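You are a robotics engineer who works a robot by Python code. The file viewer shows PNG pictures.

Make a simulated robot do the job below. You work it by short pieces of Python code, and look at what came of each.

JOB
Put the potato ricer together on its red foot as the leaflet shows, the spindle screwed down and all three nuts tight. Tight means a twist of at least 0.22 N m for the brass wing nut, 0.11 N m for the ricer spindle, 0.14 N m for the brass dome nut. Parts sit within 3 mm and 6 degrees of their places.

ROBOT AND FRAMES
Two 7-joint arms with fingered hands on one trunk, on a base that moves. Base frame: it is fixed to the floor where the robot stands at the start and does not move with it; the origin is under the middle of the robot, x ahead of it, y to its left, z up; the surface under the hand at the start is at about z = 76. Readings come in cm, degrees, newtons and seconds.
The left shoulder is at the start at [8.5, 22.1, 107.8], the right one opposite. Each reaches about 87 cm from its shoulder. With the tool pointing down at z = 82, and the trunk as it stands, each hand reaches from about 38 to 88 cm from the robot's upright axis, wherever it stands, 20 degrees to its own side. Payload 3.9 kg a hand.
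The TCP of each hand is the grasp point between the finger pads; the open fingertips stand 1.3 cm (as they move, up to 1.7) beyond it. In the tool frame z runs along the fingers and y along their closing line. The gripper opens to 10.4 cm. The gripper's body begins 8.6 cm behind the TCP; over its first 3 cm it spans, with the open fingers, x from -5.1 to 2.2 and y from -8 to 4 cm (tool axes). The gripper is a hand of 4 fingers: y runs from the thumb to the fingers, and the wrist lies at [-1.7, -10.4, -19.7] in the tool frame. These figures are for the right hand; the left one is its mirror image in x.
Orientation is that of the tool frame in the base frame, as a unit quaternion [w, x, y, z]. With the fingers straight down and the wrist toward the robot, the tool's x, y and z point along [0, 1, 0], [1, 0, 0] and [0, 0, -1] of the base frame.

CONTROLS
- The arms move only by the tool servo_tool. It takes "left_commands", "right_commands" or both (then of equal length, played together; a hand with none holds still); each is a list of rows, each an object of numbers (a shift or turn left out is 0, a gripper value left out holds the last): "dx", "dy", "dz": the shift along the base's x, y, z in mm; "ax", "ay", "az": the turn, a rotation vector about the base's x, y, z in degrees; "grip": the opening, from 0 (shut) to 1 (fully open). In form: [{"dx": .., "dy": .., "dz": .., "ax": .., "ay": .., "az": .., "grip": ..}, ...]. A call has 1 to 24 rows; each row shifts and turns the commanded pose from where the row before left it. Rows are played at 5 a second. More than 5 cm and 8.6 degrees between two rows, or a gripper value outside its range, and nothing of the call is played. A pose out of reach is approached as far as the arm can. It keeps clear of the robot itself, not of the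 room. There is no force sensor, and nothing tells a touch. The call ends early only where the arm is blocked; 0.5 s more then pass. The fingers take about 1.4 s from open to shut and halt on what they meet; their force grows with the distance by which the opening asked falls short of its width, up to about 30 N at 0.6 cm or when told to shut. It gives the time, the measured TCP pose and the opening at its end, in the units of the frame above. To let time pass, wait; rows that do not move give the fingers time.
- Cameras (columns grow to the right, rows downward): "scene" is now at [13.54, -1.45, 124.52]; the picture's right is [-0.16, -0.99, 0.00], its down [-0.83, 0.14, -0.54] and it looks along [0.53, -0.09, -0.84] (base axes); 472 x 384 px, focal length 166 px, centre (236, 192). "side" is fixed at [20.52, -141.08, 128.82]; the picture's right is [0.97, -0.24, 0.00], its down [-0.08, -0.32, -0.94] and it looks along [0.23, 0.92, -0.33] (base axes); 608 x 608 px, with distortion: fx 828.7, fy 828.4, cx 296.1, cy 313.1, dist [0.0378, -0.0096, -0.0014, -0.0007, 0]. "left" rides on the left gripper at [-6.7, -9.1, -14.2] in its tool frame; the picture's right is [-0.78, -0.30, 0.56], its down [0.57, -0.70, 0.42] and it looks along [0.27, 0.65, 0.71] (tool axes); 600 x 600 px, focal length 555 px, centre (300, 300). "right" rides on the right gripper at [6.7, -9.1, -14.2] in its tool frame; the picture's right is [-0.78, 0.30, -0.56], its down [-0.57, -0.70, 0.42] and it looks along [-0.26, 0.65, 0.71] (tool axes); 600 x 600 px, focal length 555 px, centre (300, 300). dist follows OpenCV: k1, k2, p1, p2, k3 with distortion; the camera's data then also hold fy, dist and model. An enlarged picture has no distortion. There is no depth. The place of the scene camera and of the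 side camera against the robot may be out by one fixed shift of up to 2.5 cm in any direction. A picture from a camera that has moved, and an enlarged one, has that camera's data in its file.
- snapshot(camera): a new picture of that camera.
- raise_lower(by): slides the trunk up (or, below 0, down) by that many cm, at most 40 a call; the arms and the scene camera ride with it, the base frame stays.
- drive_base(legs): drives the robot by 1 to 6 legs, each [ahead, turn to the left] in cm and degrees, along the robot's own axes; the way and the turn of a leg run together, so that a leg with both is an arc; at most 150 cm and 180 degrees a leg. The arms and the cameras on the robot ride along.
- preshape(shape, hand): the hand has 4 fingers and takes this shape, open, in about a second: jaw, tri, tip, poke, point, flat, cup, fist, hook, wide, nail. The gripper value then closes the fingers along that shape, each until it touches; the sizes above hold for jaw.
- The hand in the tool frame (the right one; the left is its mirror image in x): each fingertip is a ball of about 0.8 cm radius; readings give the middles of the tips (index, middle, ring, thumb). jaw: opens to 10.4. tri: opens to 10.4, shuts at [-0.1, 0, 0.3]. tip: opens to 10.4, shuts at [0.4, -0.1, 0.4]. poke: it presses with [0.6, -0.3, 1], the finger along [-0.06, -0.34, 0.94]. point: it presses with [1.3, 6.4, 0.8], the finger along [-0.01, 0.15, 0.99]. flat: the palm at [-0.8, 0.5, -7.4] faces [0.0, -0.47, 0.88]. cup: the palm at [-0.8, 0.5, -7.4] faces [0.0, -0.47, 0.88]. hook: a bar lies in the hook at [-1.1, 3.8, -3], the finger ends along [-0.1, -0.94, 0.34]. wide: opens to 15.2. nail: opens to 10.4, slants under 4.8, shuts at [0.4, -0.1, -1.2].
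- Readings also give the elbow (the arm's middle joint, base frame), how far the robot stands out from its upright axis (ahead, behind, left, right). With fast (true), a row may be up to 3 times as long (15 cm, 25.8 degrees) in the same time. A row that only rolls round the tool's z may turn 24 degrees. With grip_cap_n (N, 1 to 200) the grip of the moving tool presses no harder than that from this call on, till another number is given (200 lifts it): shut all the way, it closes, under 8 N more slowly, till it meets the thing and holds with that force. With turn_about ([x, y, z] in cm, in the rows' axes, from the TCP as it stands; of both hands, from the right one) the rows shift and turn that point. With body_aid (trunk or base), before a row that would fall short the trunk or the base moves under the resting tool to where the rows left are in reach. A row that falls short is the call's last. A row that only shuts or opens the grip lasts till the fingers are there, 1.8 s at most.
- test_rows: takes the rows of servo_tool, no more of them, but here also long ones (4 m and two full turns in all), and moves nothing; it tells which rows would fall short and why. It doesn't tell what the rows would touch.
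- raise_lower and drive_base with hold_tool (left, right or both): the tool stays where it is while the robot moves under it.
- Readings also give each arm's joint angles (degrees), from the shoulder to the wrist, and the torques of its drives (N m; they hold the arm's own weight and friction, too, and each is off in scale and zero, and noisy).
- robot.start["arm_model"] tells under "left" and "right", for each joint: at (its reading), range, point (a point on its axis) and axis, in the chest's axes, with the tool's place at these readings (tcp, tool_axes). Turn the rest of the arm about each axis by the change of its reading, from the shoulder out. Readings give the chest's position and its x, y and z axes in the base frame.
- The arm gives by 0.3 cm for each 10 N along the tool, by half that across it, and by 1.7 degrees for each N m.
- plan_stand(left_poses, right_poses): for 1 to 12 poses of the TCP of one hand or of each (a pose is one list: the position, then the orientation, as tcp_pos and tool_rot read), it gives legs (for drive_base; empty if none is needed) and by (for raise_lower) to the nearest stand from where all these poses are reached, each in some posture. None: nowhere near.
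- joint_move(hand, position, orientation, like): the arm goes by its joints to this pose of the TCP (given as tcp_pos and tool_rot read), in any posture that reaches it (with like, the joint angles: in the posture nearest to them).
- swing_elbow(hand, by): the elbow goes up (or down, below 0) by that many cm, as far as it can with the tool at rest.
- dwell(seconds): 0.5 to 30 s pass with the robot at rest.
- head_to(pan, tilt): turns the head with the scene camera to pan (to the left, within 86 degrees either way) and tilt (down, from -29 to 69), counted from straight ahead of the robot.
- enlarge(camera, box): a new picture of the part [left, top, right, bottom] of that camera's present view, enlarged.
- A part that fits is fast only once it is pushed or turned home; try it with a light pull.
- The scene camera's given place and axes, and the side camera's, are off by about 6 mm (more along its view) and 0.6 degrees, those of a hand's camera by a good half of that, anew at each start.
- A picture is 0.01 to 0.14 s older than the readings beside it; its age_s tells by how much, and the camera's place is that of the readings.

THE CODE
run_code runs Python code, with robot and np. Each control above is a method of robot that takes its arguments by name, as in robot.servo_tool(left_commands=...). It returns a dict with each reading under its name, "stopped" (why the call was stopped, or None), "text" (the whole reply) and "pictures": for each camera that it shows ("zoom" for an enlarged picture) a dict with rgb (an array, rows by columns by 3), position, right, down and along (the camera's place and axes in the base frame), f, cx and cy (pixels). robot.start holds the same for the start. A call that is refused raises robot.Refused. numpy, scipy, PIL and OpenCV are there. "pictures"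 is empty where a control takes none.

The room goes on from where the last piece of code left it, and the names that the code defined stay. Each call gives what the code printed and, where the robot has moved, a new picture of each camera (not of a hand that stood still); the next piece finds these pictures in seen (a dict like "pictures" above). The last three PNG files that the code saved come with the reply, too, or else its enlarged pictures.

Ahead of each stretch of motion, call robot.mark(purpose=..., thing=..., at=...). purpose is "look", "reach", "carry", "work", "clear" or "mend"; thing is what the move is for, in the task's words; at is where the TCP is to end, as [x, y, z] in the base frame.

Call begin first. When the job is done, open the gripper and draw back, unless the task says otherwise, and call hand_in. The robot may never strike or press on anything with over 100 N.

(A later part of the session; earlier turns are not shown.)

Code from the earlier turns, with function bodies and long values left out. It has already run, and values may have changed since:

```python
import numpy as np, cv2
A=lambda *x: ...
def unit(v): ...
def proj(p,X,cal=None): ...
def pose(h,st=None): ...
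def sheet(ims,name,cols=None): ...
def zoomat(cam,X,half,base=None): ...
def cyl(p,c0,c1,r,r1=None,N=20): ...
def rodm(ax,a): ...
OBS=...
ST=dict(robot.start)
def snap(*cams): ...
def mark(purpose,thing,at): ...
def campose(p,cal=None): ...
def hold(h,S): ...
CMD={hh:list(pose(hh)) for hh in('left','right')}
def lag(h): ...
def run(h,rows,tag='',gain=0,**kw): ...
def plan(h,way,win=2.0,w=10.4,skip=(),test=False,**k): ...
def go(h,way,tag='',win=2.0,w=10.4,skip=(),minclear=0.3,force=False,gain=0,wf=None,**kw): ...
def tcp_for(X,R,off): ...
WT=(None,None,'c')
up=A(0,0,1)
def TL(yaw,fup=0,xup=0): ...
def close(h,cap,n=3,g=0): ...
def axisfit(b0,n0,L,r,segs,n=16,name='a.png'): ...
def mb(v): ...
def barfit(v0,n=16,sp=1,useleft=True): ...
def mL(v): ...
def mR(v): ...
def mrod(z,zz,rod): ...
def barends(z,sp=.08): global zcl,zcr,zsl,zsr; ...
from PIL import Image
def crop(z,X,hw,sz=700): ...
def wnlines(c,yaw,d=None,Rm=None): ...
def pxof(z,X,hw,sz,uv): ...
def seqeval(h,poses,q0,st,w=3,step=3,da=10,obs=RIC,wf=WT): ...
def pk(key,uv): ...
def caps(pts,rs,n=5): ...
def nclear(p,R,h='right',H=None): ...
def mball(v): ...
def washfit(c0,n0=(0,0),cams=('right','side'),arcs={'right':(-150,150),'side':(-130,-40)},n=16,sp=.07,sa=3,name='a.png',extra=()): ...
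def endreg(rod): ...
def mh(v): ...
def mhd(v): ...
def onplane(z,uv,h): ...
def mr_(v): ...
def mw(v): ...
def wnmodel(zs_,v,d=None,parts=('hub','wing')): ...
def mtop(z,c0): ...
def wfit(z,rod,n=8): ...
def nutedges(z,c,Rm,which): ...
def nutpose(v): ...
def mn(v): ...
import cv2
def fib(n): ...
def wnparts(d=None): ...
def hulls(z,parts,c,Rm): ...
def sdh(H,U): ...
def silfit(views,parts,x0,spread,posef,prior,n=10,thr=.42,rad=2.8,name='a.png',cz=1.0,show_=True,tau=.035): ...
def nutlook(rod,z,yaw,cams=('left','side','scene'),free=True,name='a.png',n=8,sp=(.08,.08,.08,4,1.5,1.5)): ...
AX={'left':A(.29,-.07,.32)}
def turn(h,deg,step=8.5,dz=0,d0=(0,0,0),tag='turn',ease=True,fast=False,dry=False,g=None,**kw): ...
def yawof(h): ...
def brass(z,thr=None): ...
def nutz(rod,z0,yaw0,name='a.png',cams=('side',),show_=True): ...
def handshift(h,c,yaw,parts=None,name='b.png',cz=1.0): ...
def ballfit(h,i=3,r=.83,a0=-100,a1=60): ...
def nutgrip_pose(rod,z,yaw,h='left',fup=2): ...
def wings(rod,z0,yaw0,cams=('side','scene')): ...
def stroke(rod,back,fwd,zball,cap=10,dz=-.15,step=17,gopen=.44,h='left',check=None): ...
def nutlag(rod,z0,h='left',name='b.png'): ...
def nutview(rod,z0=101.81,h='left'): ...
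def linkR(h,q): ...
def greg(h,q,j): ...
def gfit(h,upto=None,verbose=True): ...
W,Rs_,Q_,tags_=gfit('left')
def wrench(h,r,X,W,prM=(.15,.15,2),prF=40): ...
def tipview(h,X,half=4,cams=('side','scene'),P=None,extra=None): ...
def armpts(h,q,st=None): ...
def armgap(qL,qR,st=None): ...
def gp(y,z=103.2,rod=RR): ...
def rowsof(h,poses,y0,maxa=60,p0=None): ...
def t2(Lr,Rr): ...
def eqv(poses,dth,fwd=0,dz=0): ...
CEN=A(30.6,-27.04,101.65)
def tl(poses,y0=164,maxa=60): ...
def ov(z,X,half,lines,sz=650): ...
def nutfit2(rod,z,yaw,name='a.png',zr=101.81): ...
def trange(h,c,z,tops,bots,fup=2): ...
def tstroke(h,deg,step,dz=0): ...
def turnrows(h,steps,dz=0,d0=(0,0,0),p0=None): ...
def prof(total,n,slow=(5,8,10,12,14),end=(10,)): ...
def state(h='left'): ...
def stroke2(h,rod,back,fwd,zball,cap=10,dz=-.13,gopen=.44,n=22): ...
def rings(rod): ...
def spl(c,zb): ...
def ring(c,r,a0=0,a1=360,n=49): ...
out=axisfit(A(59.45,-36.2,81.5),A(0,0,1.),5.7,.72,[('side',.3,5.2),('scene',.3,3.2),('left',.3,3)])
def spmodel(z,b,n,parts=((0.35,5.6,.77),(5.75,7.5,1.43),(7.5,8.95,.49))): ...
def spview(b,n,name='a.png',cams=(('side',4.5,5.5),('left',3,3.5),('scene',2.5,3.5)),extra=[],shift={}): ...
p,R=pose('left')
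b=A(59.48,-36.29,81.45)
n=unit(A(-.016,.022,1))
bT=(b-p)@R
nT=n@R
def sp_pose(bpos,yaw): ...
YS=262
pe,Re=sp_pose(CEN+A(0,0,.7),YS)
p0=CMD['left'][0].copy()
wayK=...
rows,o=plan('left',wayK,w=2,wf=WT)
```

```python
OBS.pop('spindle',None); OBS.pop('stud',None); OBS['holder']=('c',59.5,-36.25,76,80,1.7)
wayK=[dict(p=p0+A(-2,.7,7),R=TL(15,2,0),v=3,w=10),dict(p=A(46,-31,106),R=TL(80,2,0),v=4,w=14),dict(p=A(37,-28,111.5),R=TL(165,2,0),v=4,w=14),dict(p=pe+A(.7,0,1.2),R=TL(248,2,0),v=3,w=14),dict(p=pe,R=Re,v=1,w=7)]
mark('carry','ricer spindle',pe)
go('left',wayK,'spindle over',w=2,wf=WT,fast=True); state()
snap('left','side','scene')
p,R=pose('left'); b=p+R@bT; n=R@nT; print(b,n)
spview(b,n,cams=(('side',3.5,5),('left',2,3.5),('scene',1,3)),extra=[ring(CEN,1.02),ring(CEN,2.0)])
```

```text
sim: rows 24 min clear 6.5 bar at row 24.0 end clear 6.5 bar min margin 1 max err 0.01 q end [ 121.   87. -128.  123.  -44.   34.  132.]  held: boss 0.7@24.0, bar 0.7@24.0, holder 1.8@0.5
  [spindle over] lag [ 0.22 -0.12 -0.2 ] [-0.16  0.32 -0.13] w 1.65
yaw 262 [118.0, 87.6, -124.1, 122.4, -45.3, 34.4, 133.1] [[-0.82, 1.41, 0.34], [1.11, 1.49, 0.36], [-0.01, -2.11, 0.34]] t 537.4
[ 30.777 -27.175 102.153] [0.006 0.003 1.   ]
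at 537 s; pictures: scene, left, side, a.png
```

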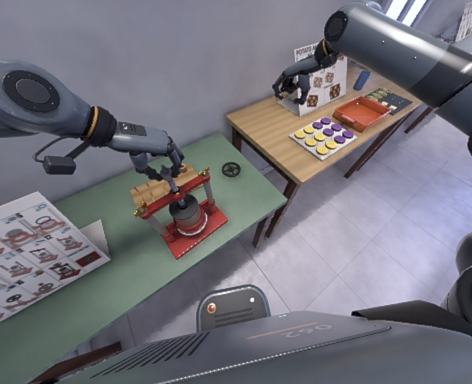

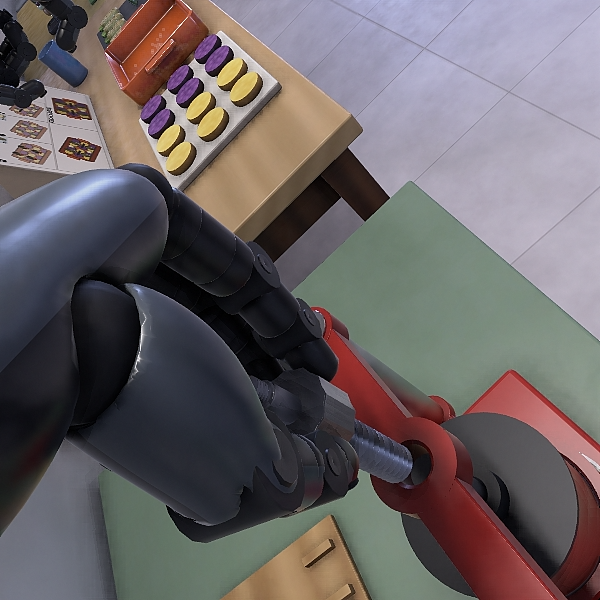

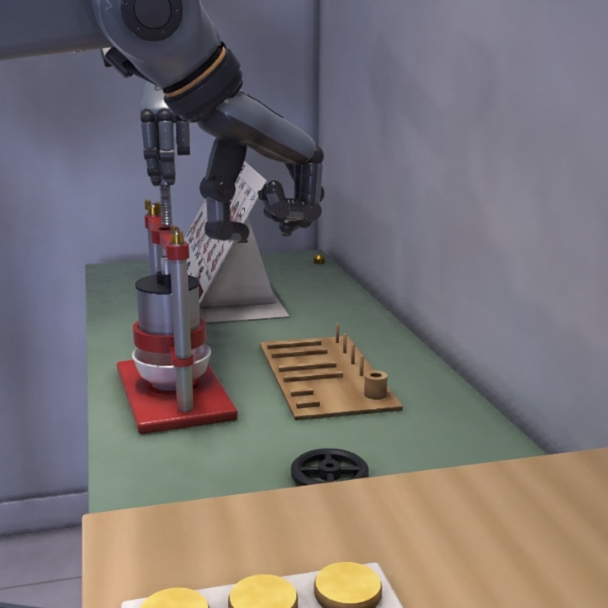

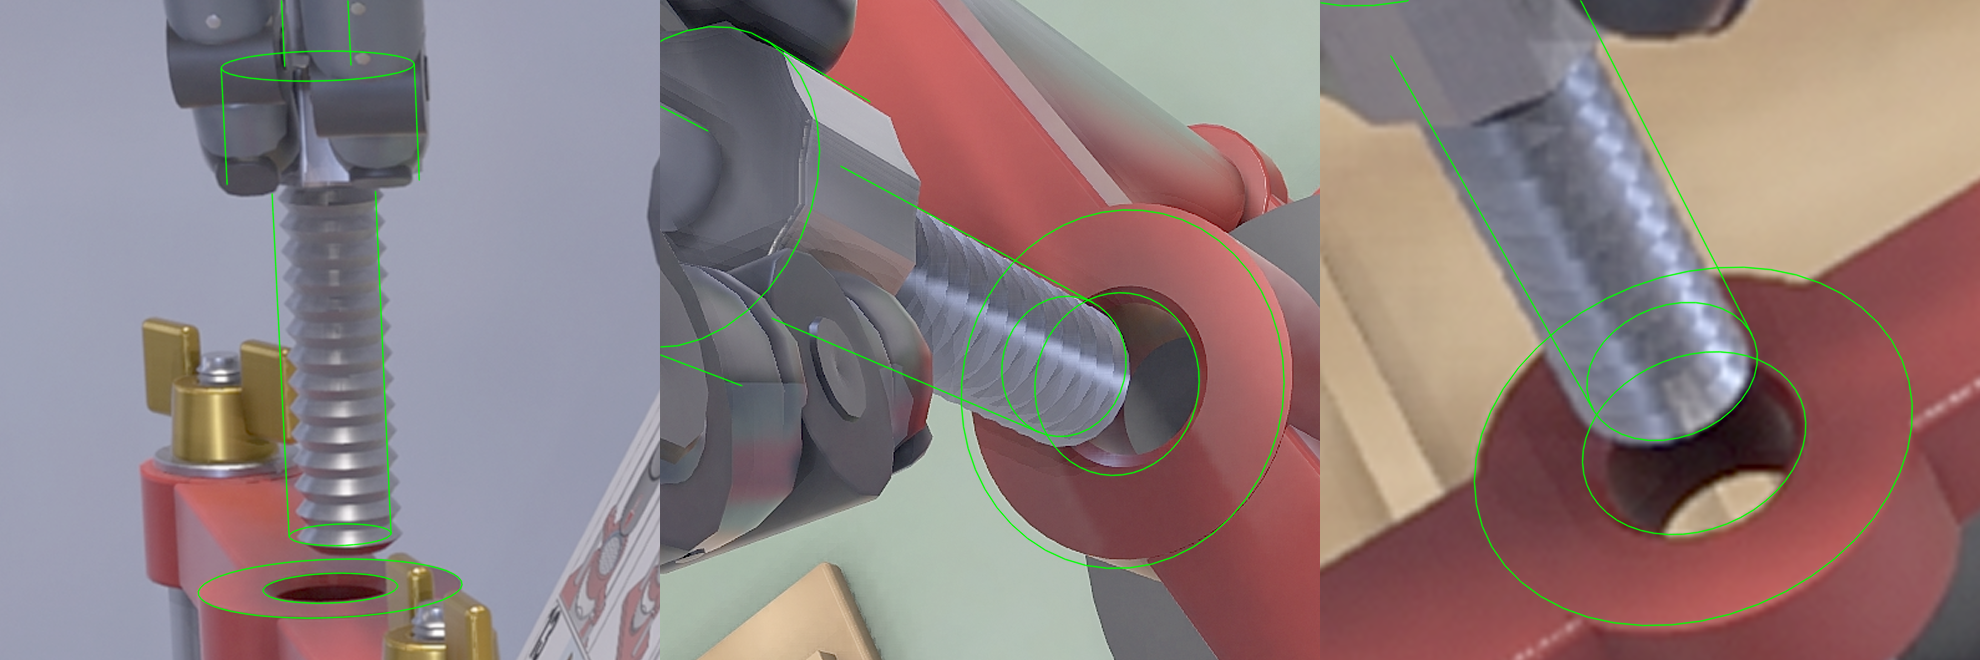

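```python
bT=bT+A(.04,0,-.1)
run('left',[dict(dx=-2.2,dy=.4,dz=-1.5),dict(dx=-.9,dy=.2,dz=-2.5),dict(dz=-3),dict(dz=-3)],'spindle in'); state()
snap('left','side','scene')
p,R=pose('left'); b=p+R@bT; n=R@nT; print(b,n,wrench('left',ST,b,W,prM=(.5,.5,.5))[0].round(2))
def spmodel(z,b,n,parts=((0.2,5.5,.79),(5.65,7.45,1.43),(7.45,8.9,.49))):
    n=unit(n); e1=unit(np.cross(n,A(0,1,0))); e2=np.cross(n,e1); L=[]
    for s0,s1,r in parts: L+=list(cyl(z,b+n*s0,b+n*s1,r))
    for s,r in((0.2,.79),(5.65,1.43),(7.45,1.43),(9.75,.3)): L.append(np.array([b+n*s+r*(np.cos(a)*e1+np.sin(a)*e2) for a in np.linspace(0,2*np.pi,37)]))
    return L
spview(b,n,cams=(('side',3.5,5),('left',2,3.5),('scene',1,3)),extra=[ring(CEN,1.02),ring(CEN,2.0)])
```

```text
[spindle in] lag [0.24 0.12 0.42] [-0.17  0.09 -0.13] w 1.66
yaw 262 [117.3, 87.4, -124.4, 122.9, -46.0, 33.2, 133.1] [[-0.82, 1.41, 0.34], [1.11, 1.49, 0.36], [-0.01, -2.11, 0.34]] t 538.5
[ 30.553 -26.88  101.874] [0.002 0.003 1.   ] [-0.03  1.24  5.8  -0.07 -0.23  0.16]
at 539 s; pictures: scene, left, side, a.png
```

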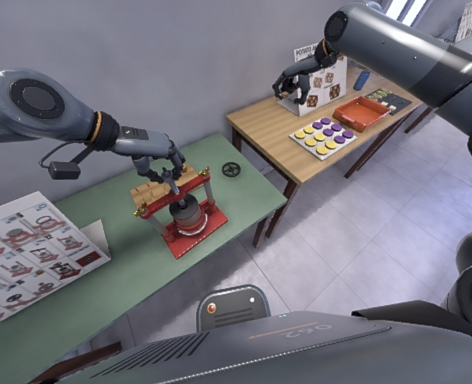

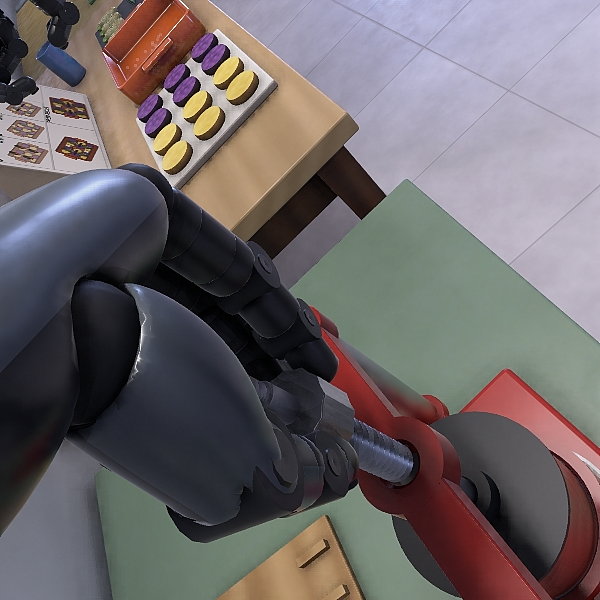

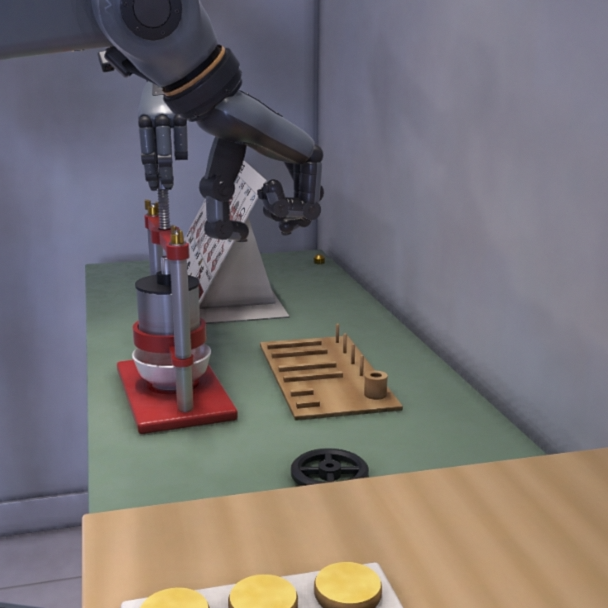

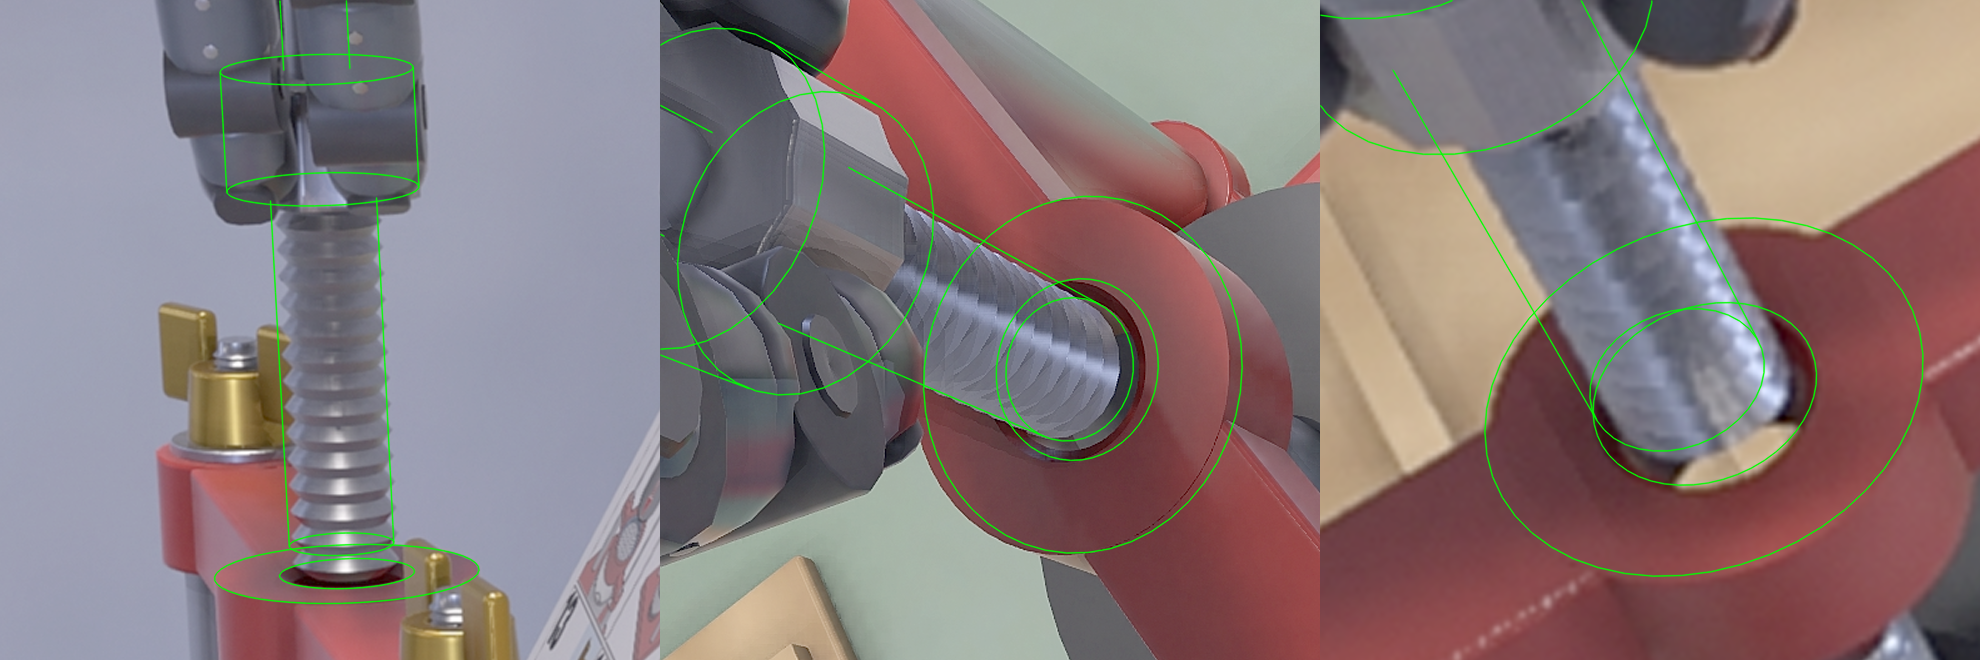

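```python
AXN=AX['left'].copy(); AX['left']=bT+nT*6.55; print(AX['left'], CMD['left'][0]+CMD['left'][1]@AX['left'])
mark('work','ricer spindle',CMD['left'][0]+A(0,0,-.3))
def spz(z0,name='a.png',b0=None):
    """height of the spindle from the side camera, by its thread crests and head"""
    b=A(CEN[0],CEN[1],z0) if b0 is None else b0
    spview(b,up,name,cams=(('side',4.3,5),('left',3,3.5),('scene',3.5,5)),extra=[ring(CEN,1.02)])
run('left',turnrows('left',[-4,-8,-10,-10,-10,-10,-10,-10,-8],dz=-.08,d0=(.08,0,0)),'turn',fast=True); state()
snap('left','side','scene')
p,R=pose('left'); b=p+R@bT; n=R@nT; print(b,n,wrench('left',ST,b,W,prM=(.5,.5,.5))[0].round(2))
spz(101.55)
```

```text
[ 0.164 -0.245  0.394] [ 30.328 -26.984 108.001]
  [turn] lag [0.21 0.04 0.16] [-0.02  0.07  0.13] w 1.65
yaw 182 [103.2, 63.5, -108.7, 95.6, -32.6, 82.8, 61.2] [[-0.83, 1.31, 0.38], [1.11, 1.49, 0.36], [-0.15, -2.12, 0.3]] t 540.8
[ 30.605 -26.945 101.535] [0.001 0.    1.   ] [ 1.56  1.35  4.83 -0.14  0.02  0.16]
at 541 s; pictures: scene, left, side, a.png
```

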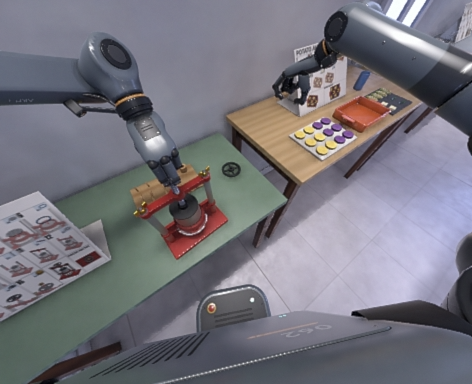

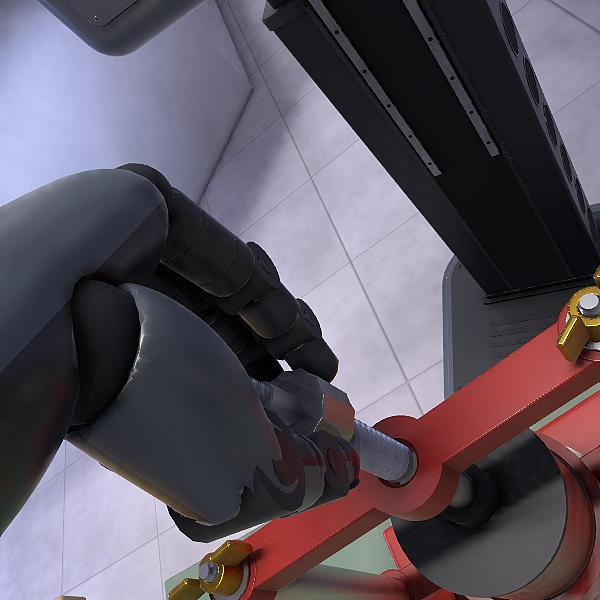

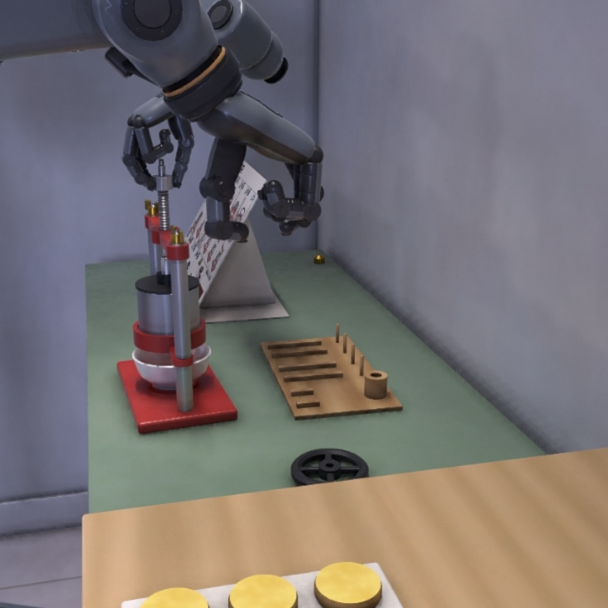

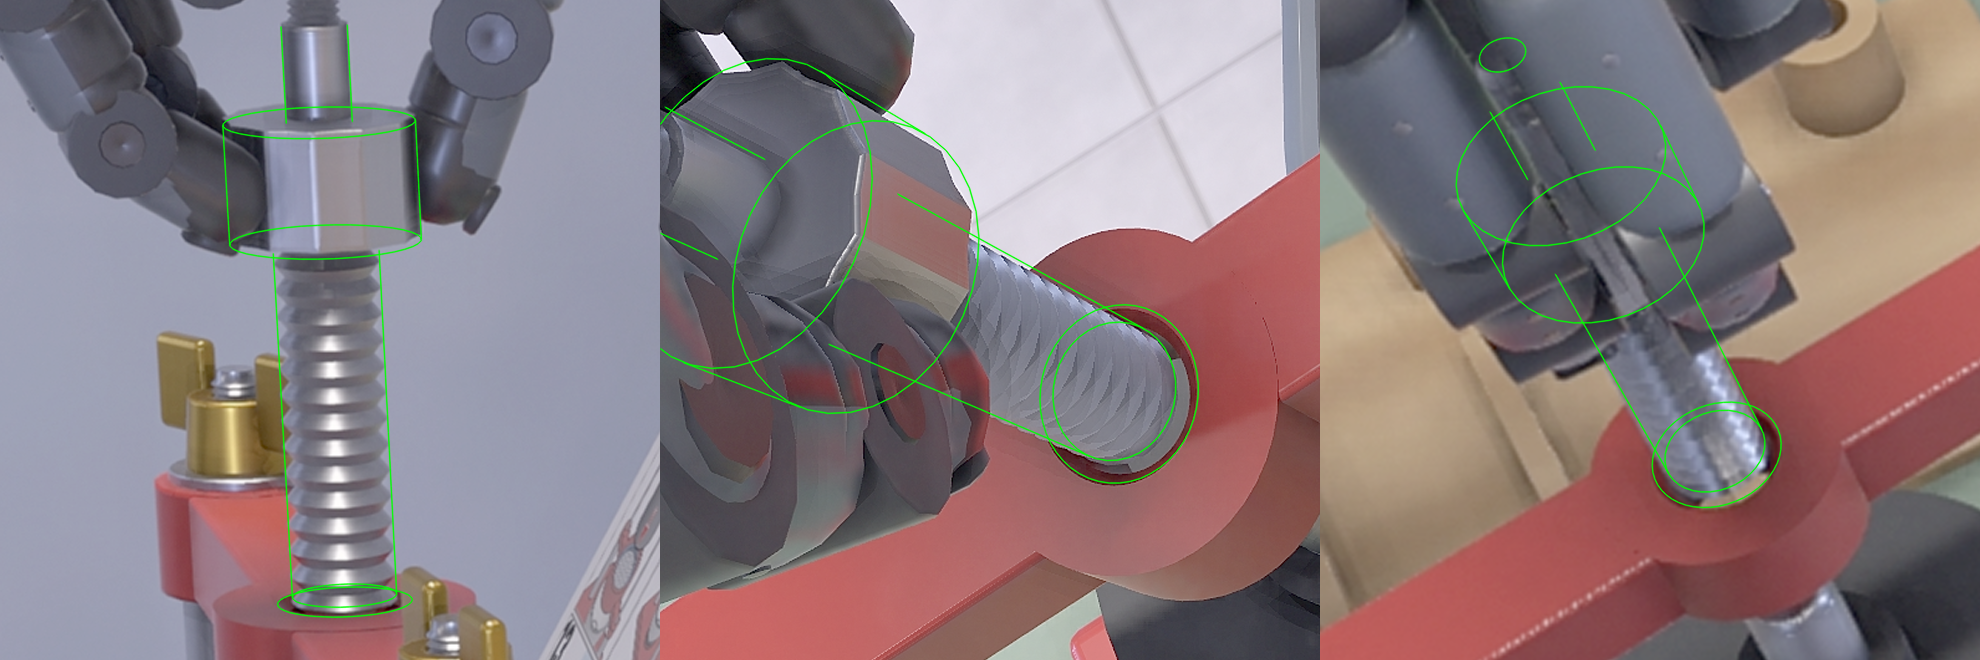

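```python
from scipy.ndimage import map_coordinates, gaussian_filter1d
def unwrap(z,c,z0,z1,half=1.7,res=100):
    """resample the side picture on the vertical plane through the axis c"""
    cp=campose(z)[0]; d=A(c[0],c[1],0)-A(cp[0],cp[1],0); d=unit(d); e=A(d[1],-d[0],0)
    xs=np.arange(-half,half,1/res); zs=np.arange(z1,z0,-1/res)
    G=A(c[0],c[1],0)+xs[None,:,None]*e+zs[:,None,None]*up; U=proj(z,G.reshape(-1,3)).reshape(len(zs),len(xs),2)
    im=np.stack([map_coordinates(z['rgb'][...,k].astype(float),[U[...,1],U[...,0]],order=3,mode='nearest') for k in range(3)],-1)
    return im,xs,zs
SPH=[]
def spgauge(name='b.png',z0=99.5,z1=112):
    snap('side'); z=zoomat('side',A(CEN[0],CEN[1],(z0+z1)/2),7); im,xs,zs=unwrap(z,CEN,z0,z1,1.9,80); SPH.append((im,xs,zs,ST['time'],yawof('left')))
    ims=[]
    for im,xs,zs,t,yw in SPH[-5:]:
        I=np.clip(255*(np.clip(im,0,255)/255)**.7,0,255).astype('uint8').copy()
        for k in range(int(z0)+1,int(z1)+1):
            v=int(round((zs[0]-k)*80)); cv2.line(I,(0,v),(25,v),(0,255,0),1); cv2.putText(I,str(k),(27,v+4),0,.4,(0,255,0),1)
        ims.append(Image.fromarray(I))
    sheet(ims,name)
    im,xs,zs,_,_=SPH[-1]; g=im.mean(-1); m=(zs>103.9)&(zs<106.6); 
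    # right silhouette edge against the wall
    sub=g[m][:,(xs>.45)&(xs<1.05)]; bg=np.median(g[m][:,(xs>1.0)&(xs<1.3)],axis=1)[:,None]; w=np.abs(sub-bg).sum(1)
    ps=np.linspace(.3,.5,201); F=np.array([((w-w.mean())*np.exp(2j*np.pi*(zs[m]-105)/p)).sum() for p in ps]); i=np.abs(F).argmax()
    print('pitch %.3f phase z %.3f'%(ps[i],105+np.angle(F[i])/2/np.pi*ps[i]))
spgauge()
```

```text
pitch 0.402 phase z 104.883
at 541 s; pictures: b.png
```

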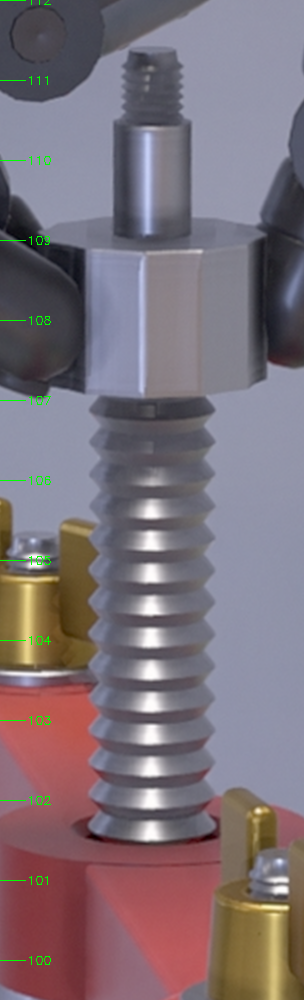

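```python
run('left',turnrows('left',[-6,-12,-14,-14,-14,-14,-14,-14,-12,-6],dz=-.12),'turn',fast=True); state()
snap('left','side','scene')
p,R=pose('left'); b=p+R@bT; n=R@nT; print(b,n,wrench('left',ST,b,W,prM=(.5,.5,.5))[0].round(2))
spgauge(); spz(101.4)
```

```text
[turn] lag [ 0.25 -0.11 -0.09] [-0.38 -0.13 -0.11] w 1.64
yaw 62 [119.2, 46.7, -109.2, 104.0, -74.6, 99.5, -24.4] [[-0.83, 1.31, 0.38], [1.11, 1.49, 0.36], [-0.09, -2.16, 0.37]] t 543.3
[ 30.672 -27.135 101.166] [-0.002  0.007  1.   ] [ 1.42 -4.67  6.32  0.21 -0.05 -0.08]
pitch 0.398 phase z 105.005
at 543 s; pictures: scene, left, side, b.png, a.png
```

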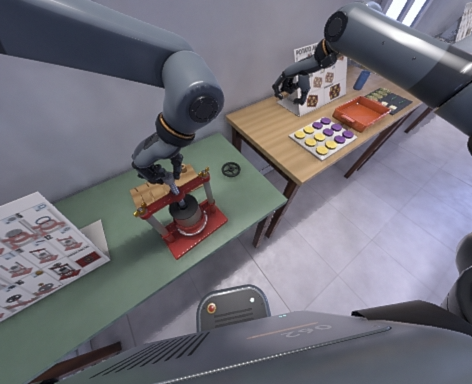

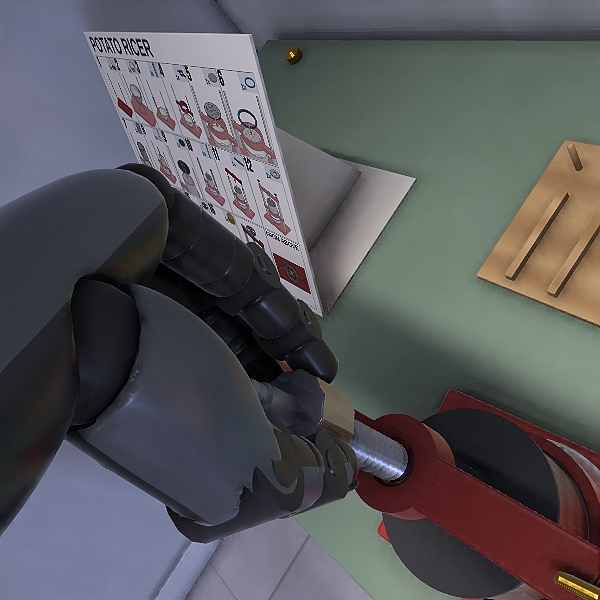

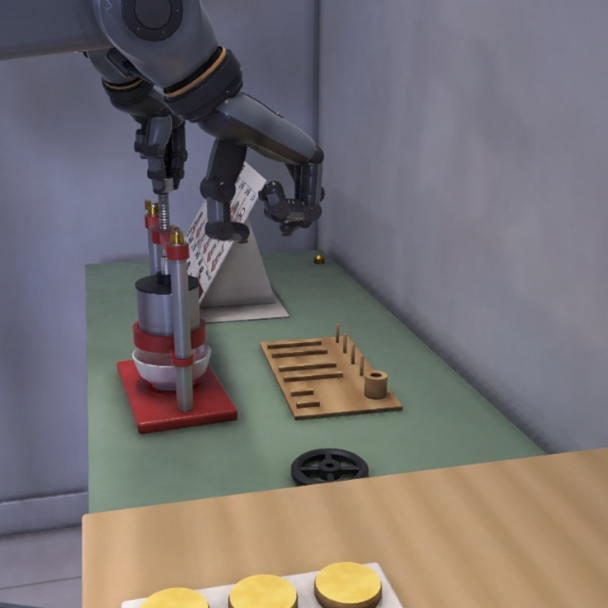

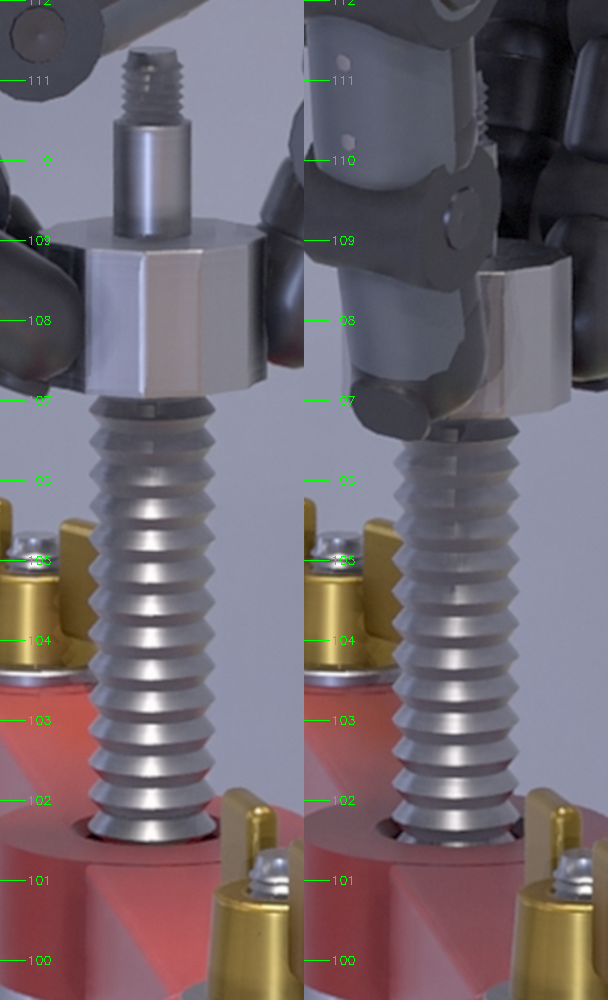

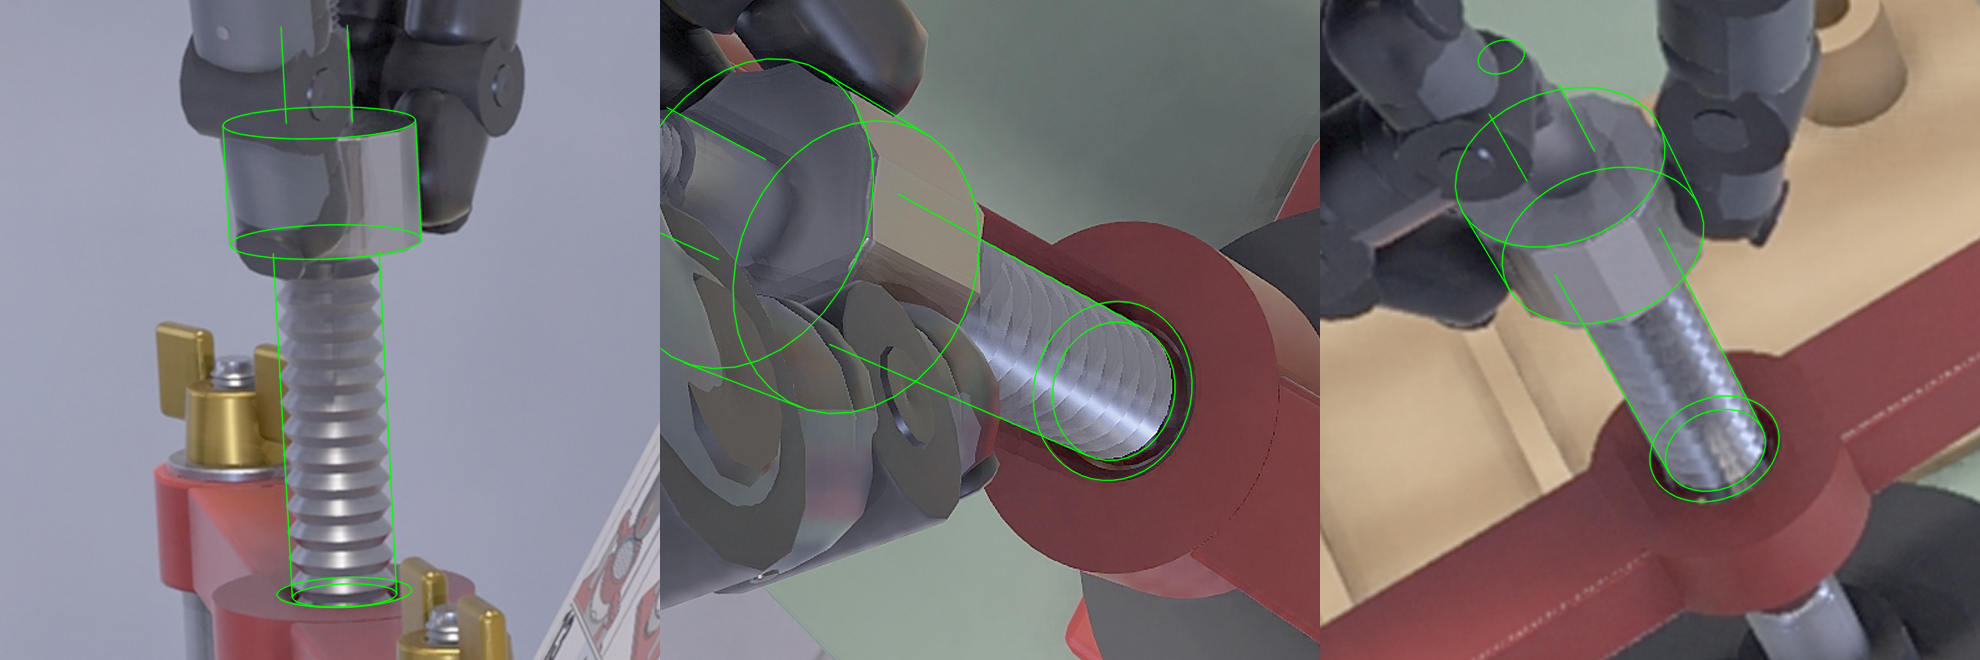

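```python
run('left',turnrows('left',[-7,-13,-15,-15,-15,-15,-15,-15,-13,-7],dz=-.2,d0=(0,.03,0)),'turn',fast=True); state()
snap('left','side','scene')
p,R=pose('left'); b=p+R@bT; n=R@nT; print(b,n,wrench('left',ST,b,W,prM=(.5,.5,.5))[0].round(2))
spgauge(); spz(101.05)
```

```text
[turn] lag [ 0.07 -0.17 -0.09] [-0.04 -0.03 -0.3 ] w 1.68
yaw 292 [114.4, 89.1, -112.3, 129.7, -87.6, 35.4, -160.2] [[-0.83, 1.31, 0.38], [1.11, 1.49, 0.36], [0.08, -2.03, 0.16]] t 545.7
[ 30.486 -27.13  100.965] [-0.001  0.001  1.   ] [-2.88 -3.12 -0.21  0.08 -0.38  0.09]
pitch 0.413 phase z 105.117
at 546 s; pictures: scene, left, side, b.png, a.png
```

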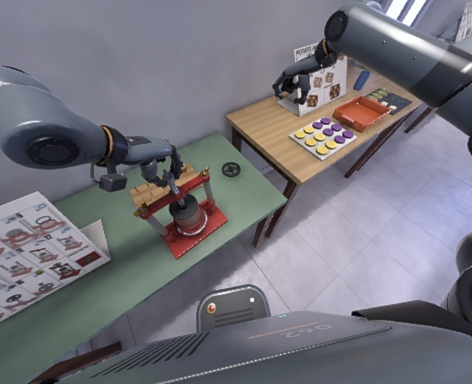

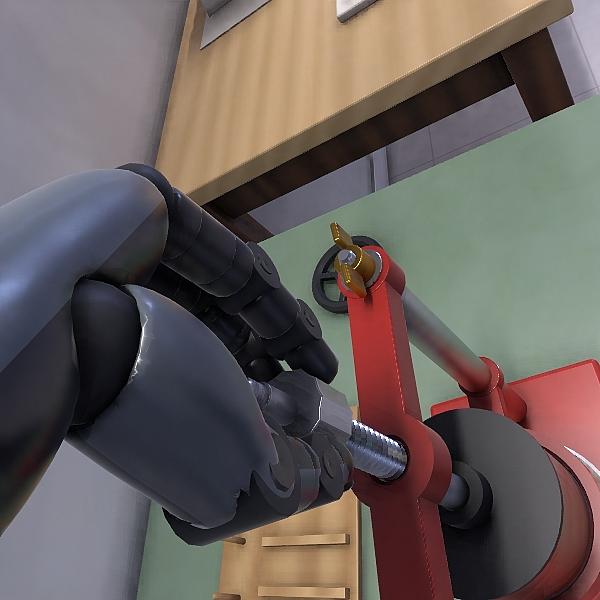

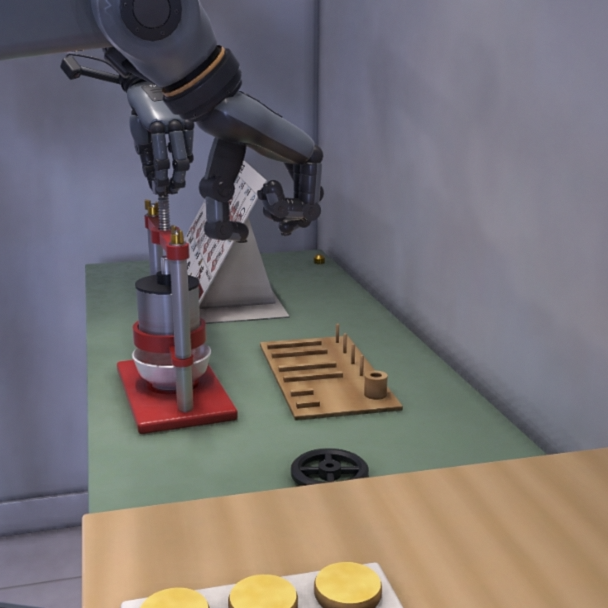

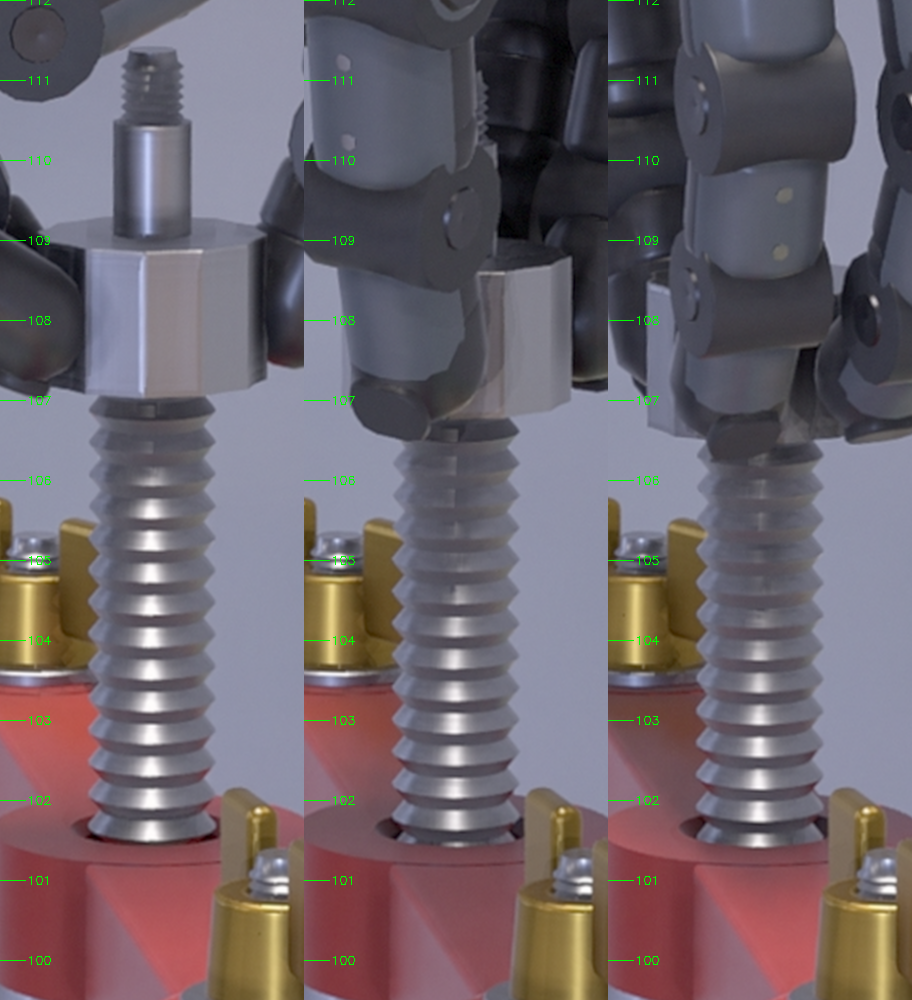

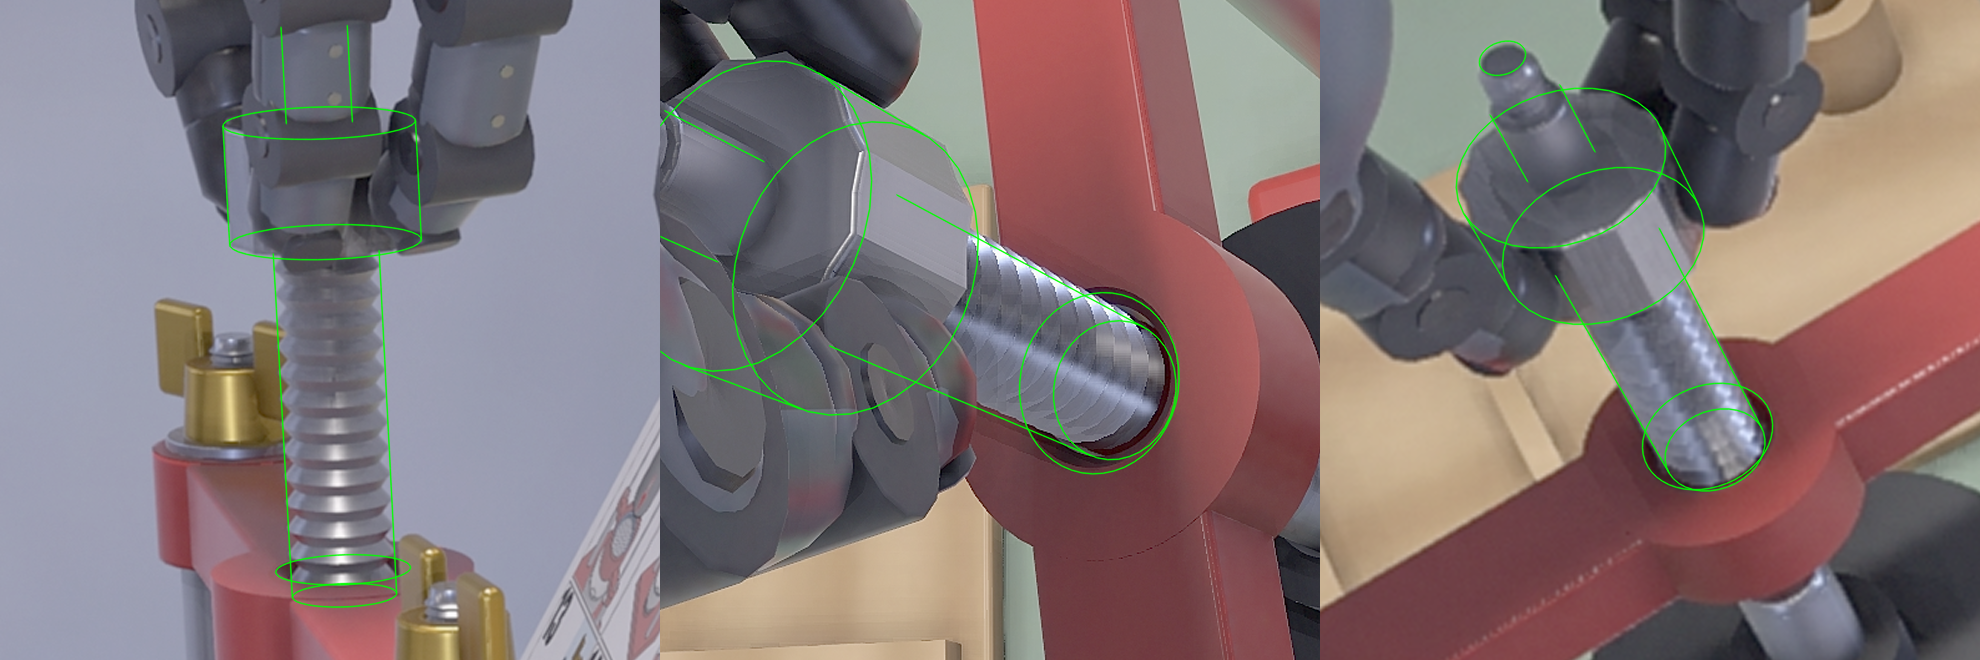

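```python
CENc=(CMD['left'][0]+CMD['left'][1]@AX['left']); print(CENc)
run('left',[dict(grip=.42)],'open')
spgauge()
im,xs,zs,_,_=SPH[-1]; im0=SPH[-2][0]; m=(zs>103.9)&(zs<106.3); d=np.abs(im[m][:,xs>0].mean(-1)-im0[m][:,xs>0].mean(-1)).mean(); print('change',d)
trange.y0=-68
trange('left',CENc,107.7,(276,282),(-72,-74))
```

```text
[ 30.408 -26.954 107.601]
  [open] lag [ 0.1   0.08 -0.25] [ 0.08 -0.01 -0.3 ] w 4.31
pitch 0.446 phase z 105.153
change 5.459050321500274
276 -72 10 24 every row is in reach
282 -74 10 24 every row is in reach
at 547 s; pictures: scene, left, side, b.png
```

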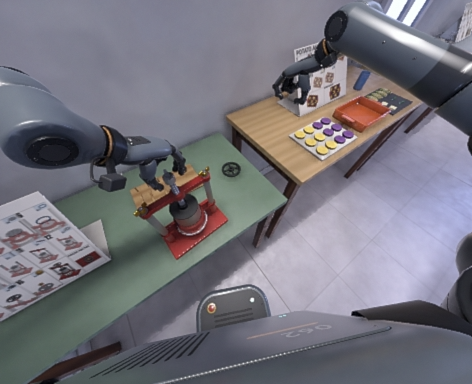

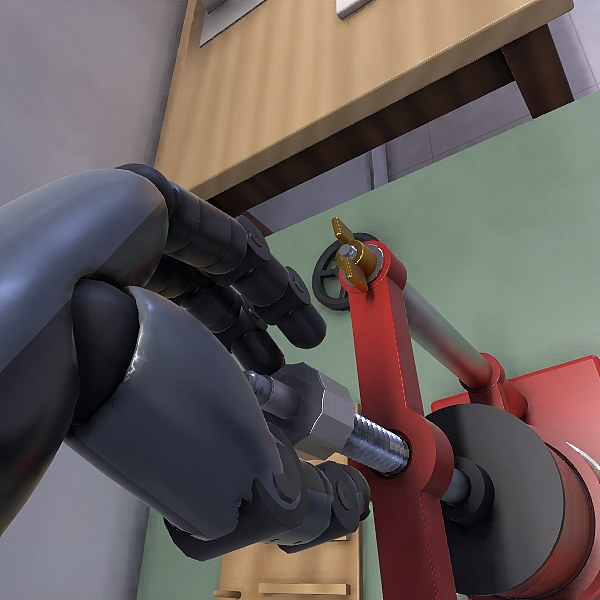

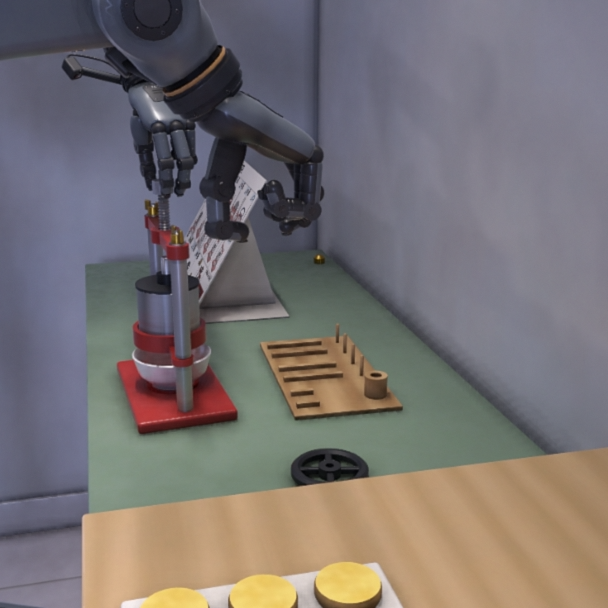

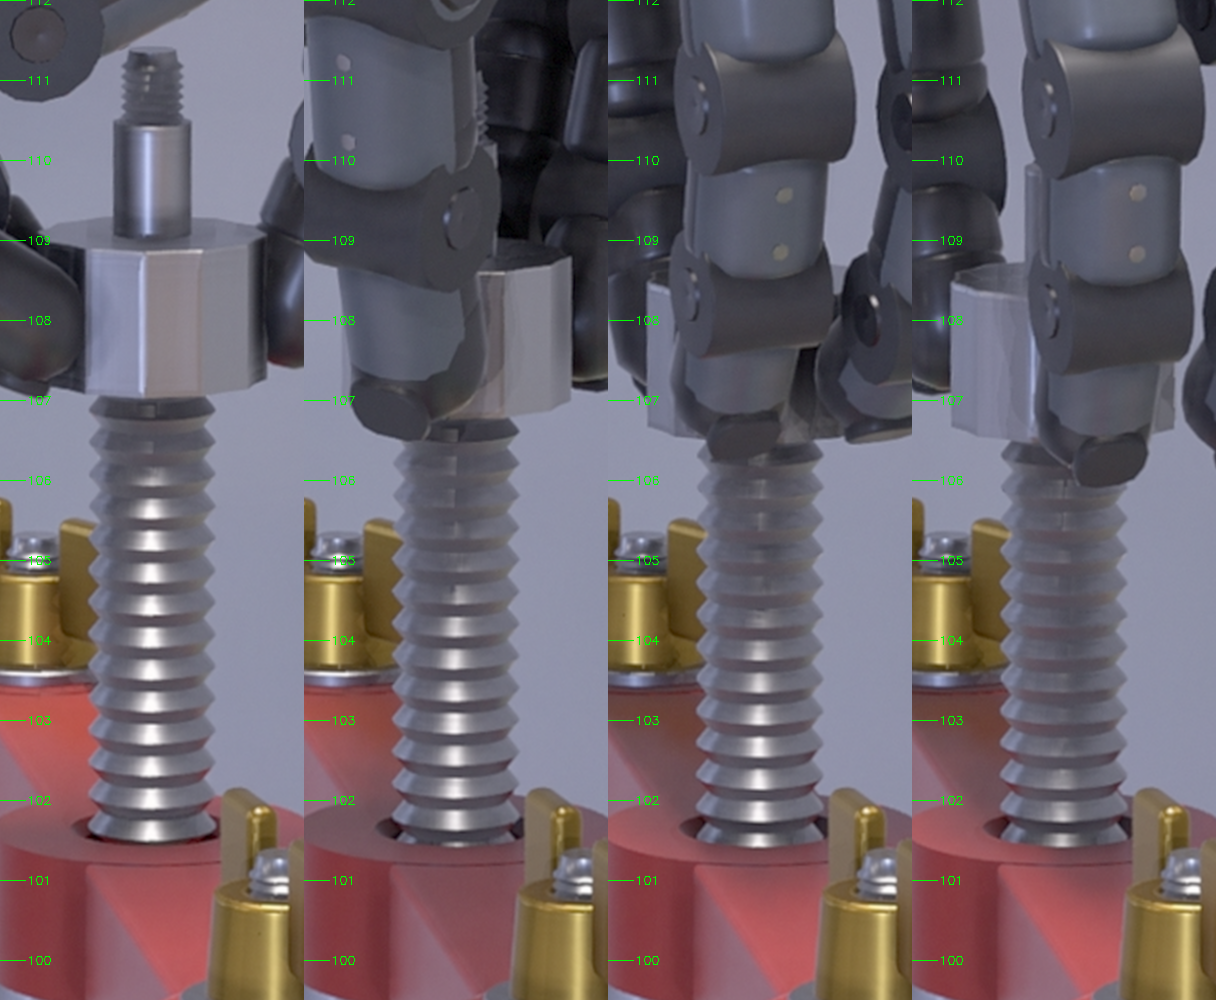

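```python
def stroke3(h,c,back,fwd,zball,cap,lead,gopen=.42,n=20,opened=False):
    if not opened: run(h,[dict(grip=gopen)],'open')
    p,R=CMD[h]; c0=p+R@AX[h]; nb=int(np.ceil((back-24)/23.5))+2
    rows=turnrows(h,prof(back,nb,(12,),(12,)),dz=zball-c0[2],d0=(c[0]-c0[0],c[1]-c0[1],0))
    t=robot.test_rows(**{h+'_commands':rows})['text'].split('\n')[0]
    if 'every row' not in t: raise RuntimeError(t)
    r=run(h,rows,'back',fast=True)
    if r.get('stopped') or np.abs(lag(h)[1]).max()>2: raise RuntimeError('back turn short')
    if fwd:
        rows=turnrows(h,prof(-fwd,n,(8,14),(10,)),dz=-lead*fwd/360); t=robot.test_rows(**{h+'_commands':rows})['text'].split('\n')[0]
        if 'every row' not in t: raise RuntimeError(t)
    close(h,cap,n=1); state(h)
    if fwd: run(h,rows,'turn',fast=True); state(h); print('   wrench',wrench(h,ST,CMD[h][0],W)[0].round(2))
zb=100.98
mark('work','ricer spindle',A(CENc[0],CENc[1],104.5))
stroke3('left',CENc,348,350,zb+6.72,15,.8,opened=True); zb-=.778
spgauge(z0=96.5,z1=109); 
stroke3('left',CENc,350,350,zb+6.72,15,.8); zb-=.778
spgauge(z0=96.5,z1=109); SPH[:]=SPH[-2:]; spz(zb); print(zb)
```

```text
[back] lag [ 0.15 -0.    0.02] [-0.26  0.1  -0.23] w 4.3
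  [close] lag [ 0.15 -0.   -0.02] [-0.26  0.1  -0.23] w 1.89
yaw 280 [132.4, 85.2, -138.4, 126.9, -61.3, 23.9, 164.5] [[-0.85, 1.53, 0.38], [1.1, 1.52, 0.42], [0.01, -2.1, 0.27]] t 554.2
  [turn] lag [ 0.24 -0.08 -0.12] [ 0.27 -0.34 -0.28] w 1.76
yaw 290 [112.0, 89.1, -111.0, 129.4, -87.0, 34.9, -163.7] [[-0.85, 1.53, 0.38], [1.09, 1.65, 0.5], [0.09, -2.04, 0.24]] t 558.7
   wrench [ 1.68 -1.68  2.25  0.08  0.04 -0.02]
pitch 0.426 phase z 105.162
  [open] lag [0.04 0.15 0.01] [-0.08 -0.29 -0.28] w 4.4
  [back] lag [ 0.12  0.14 -0.01] [-0.13 -0.12 -0.11] w 4.4
  [close] lag [ 0.09 -0.03 -0.12] [-0.01 -0.11 -0.22] w 2.09
yaw 280 [128.6, 85.5, -135.1, 126.9, -65.0, 24.2, 167.2] [[-0.86, 1.55, 0.41], [1.03, 1.7, 0.41], [0.0, -2.01, 0.27]] t 565.8
  [turn] lag [ 0.    0.06 -0.03] [ 0.16  0.34 -0.39] w 1.85
yaw 290 [108.7, 89.1, -109.2, 129.3, -88.1, 34.5, -163.4] [[-0.86, 1.55, 0.41], [1.03, 1.7, 0.41], [0.04, -1.91, 0.15]] t 570.4
   wrench [-1.68 -3.2  -1.63  0.05 -0.08  0.1 ]
pitch 0.478 phase z 104.801
99.42399999999999
at 570 s; pictures: scene, left, side, b.png, a.png
```

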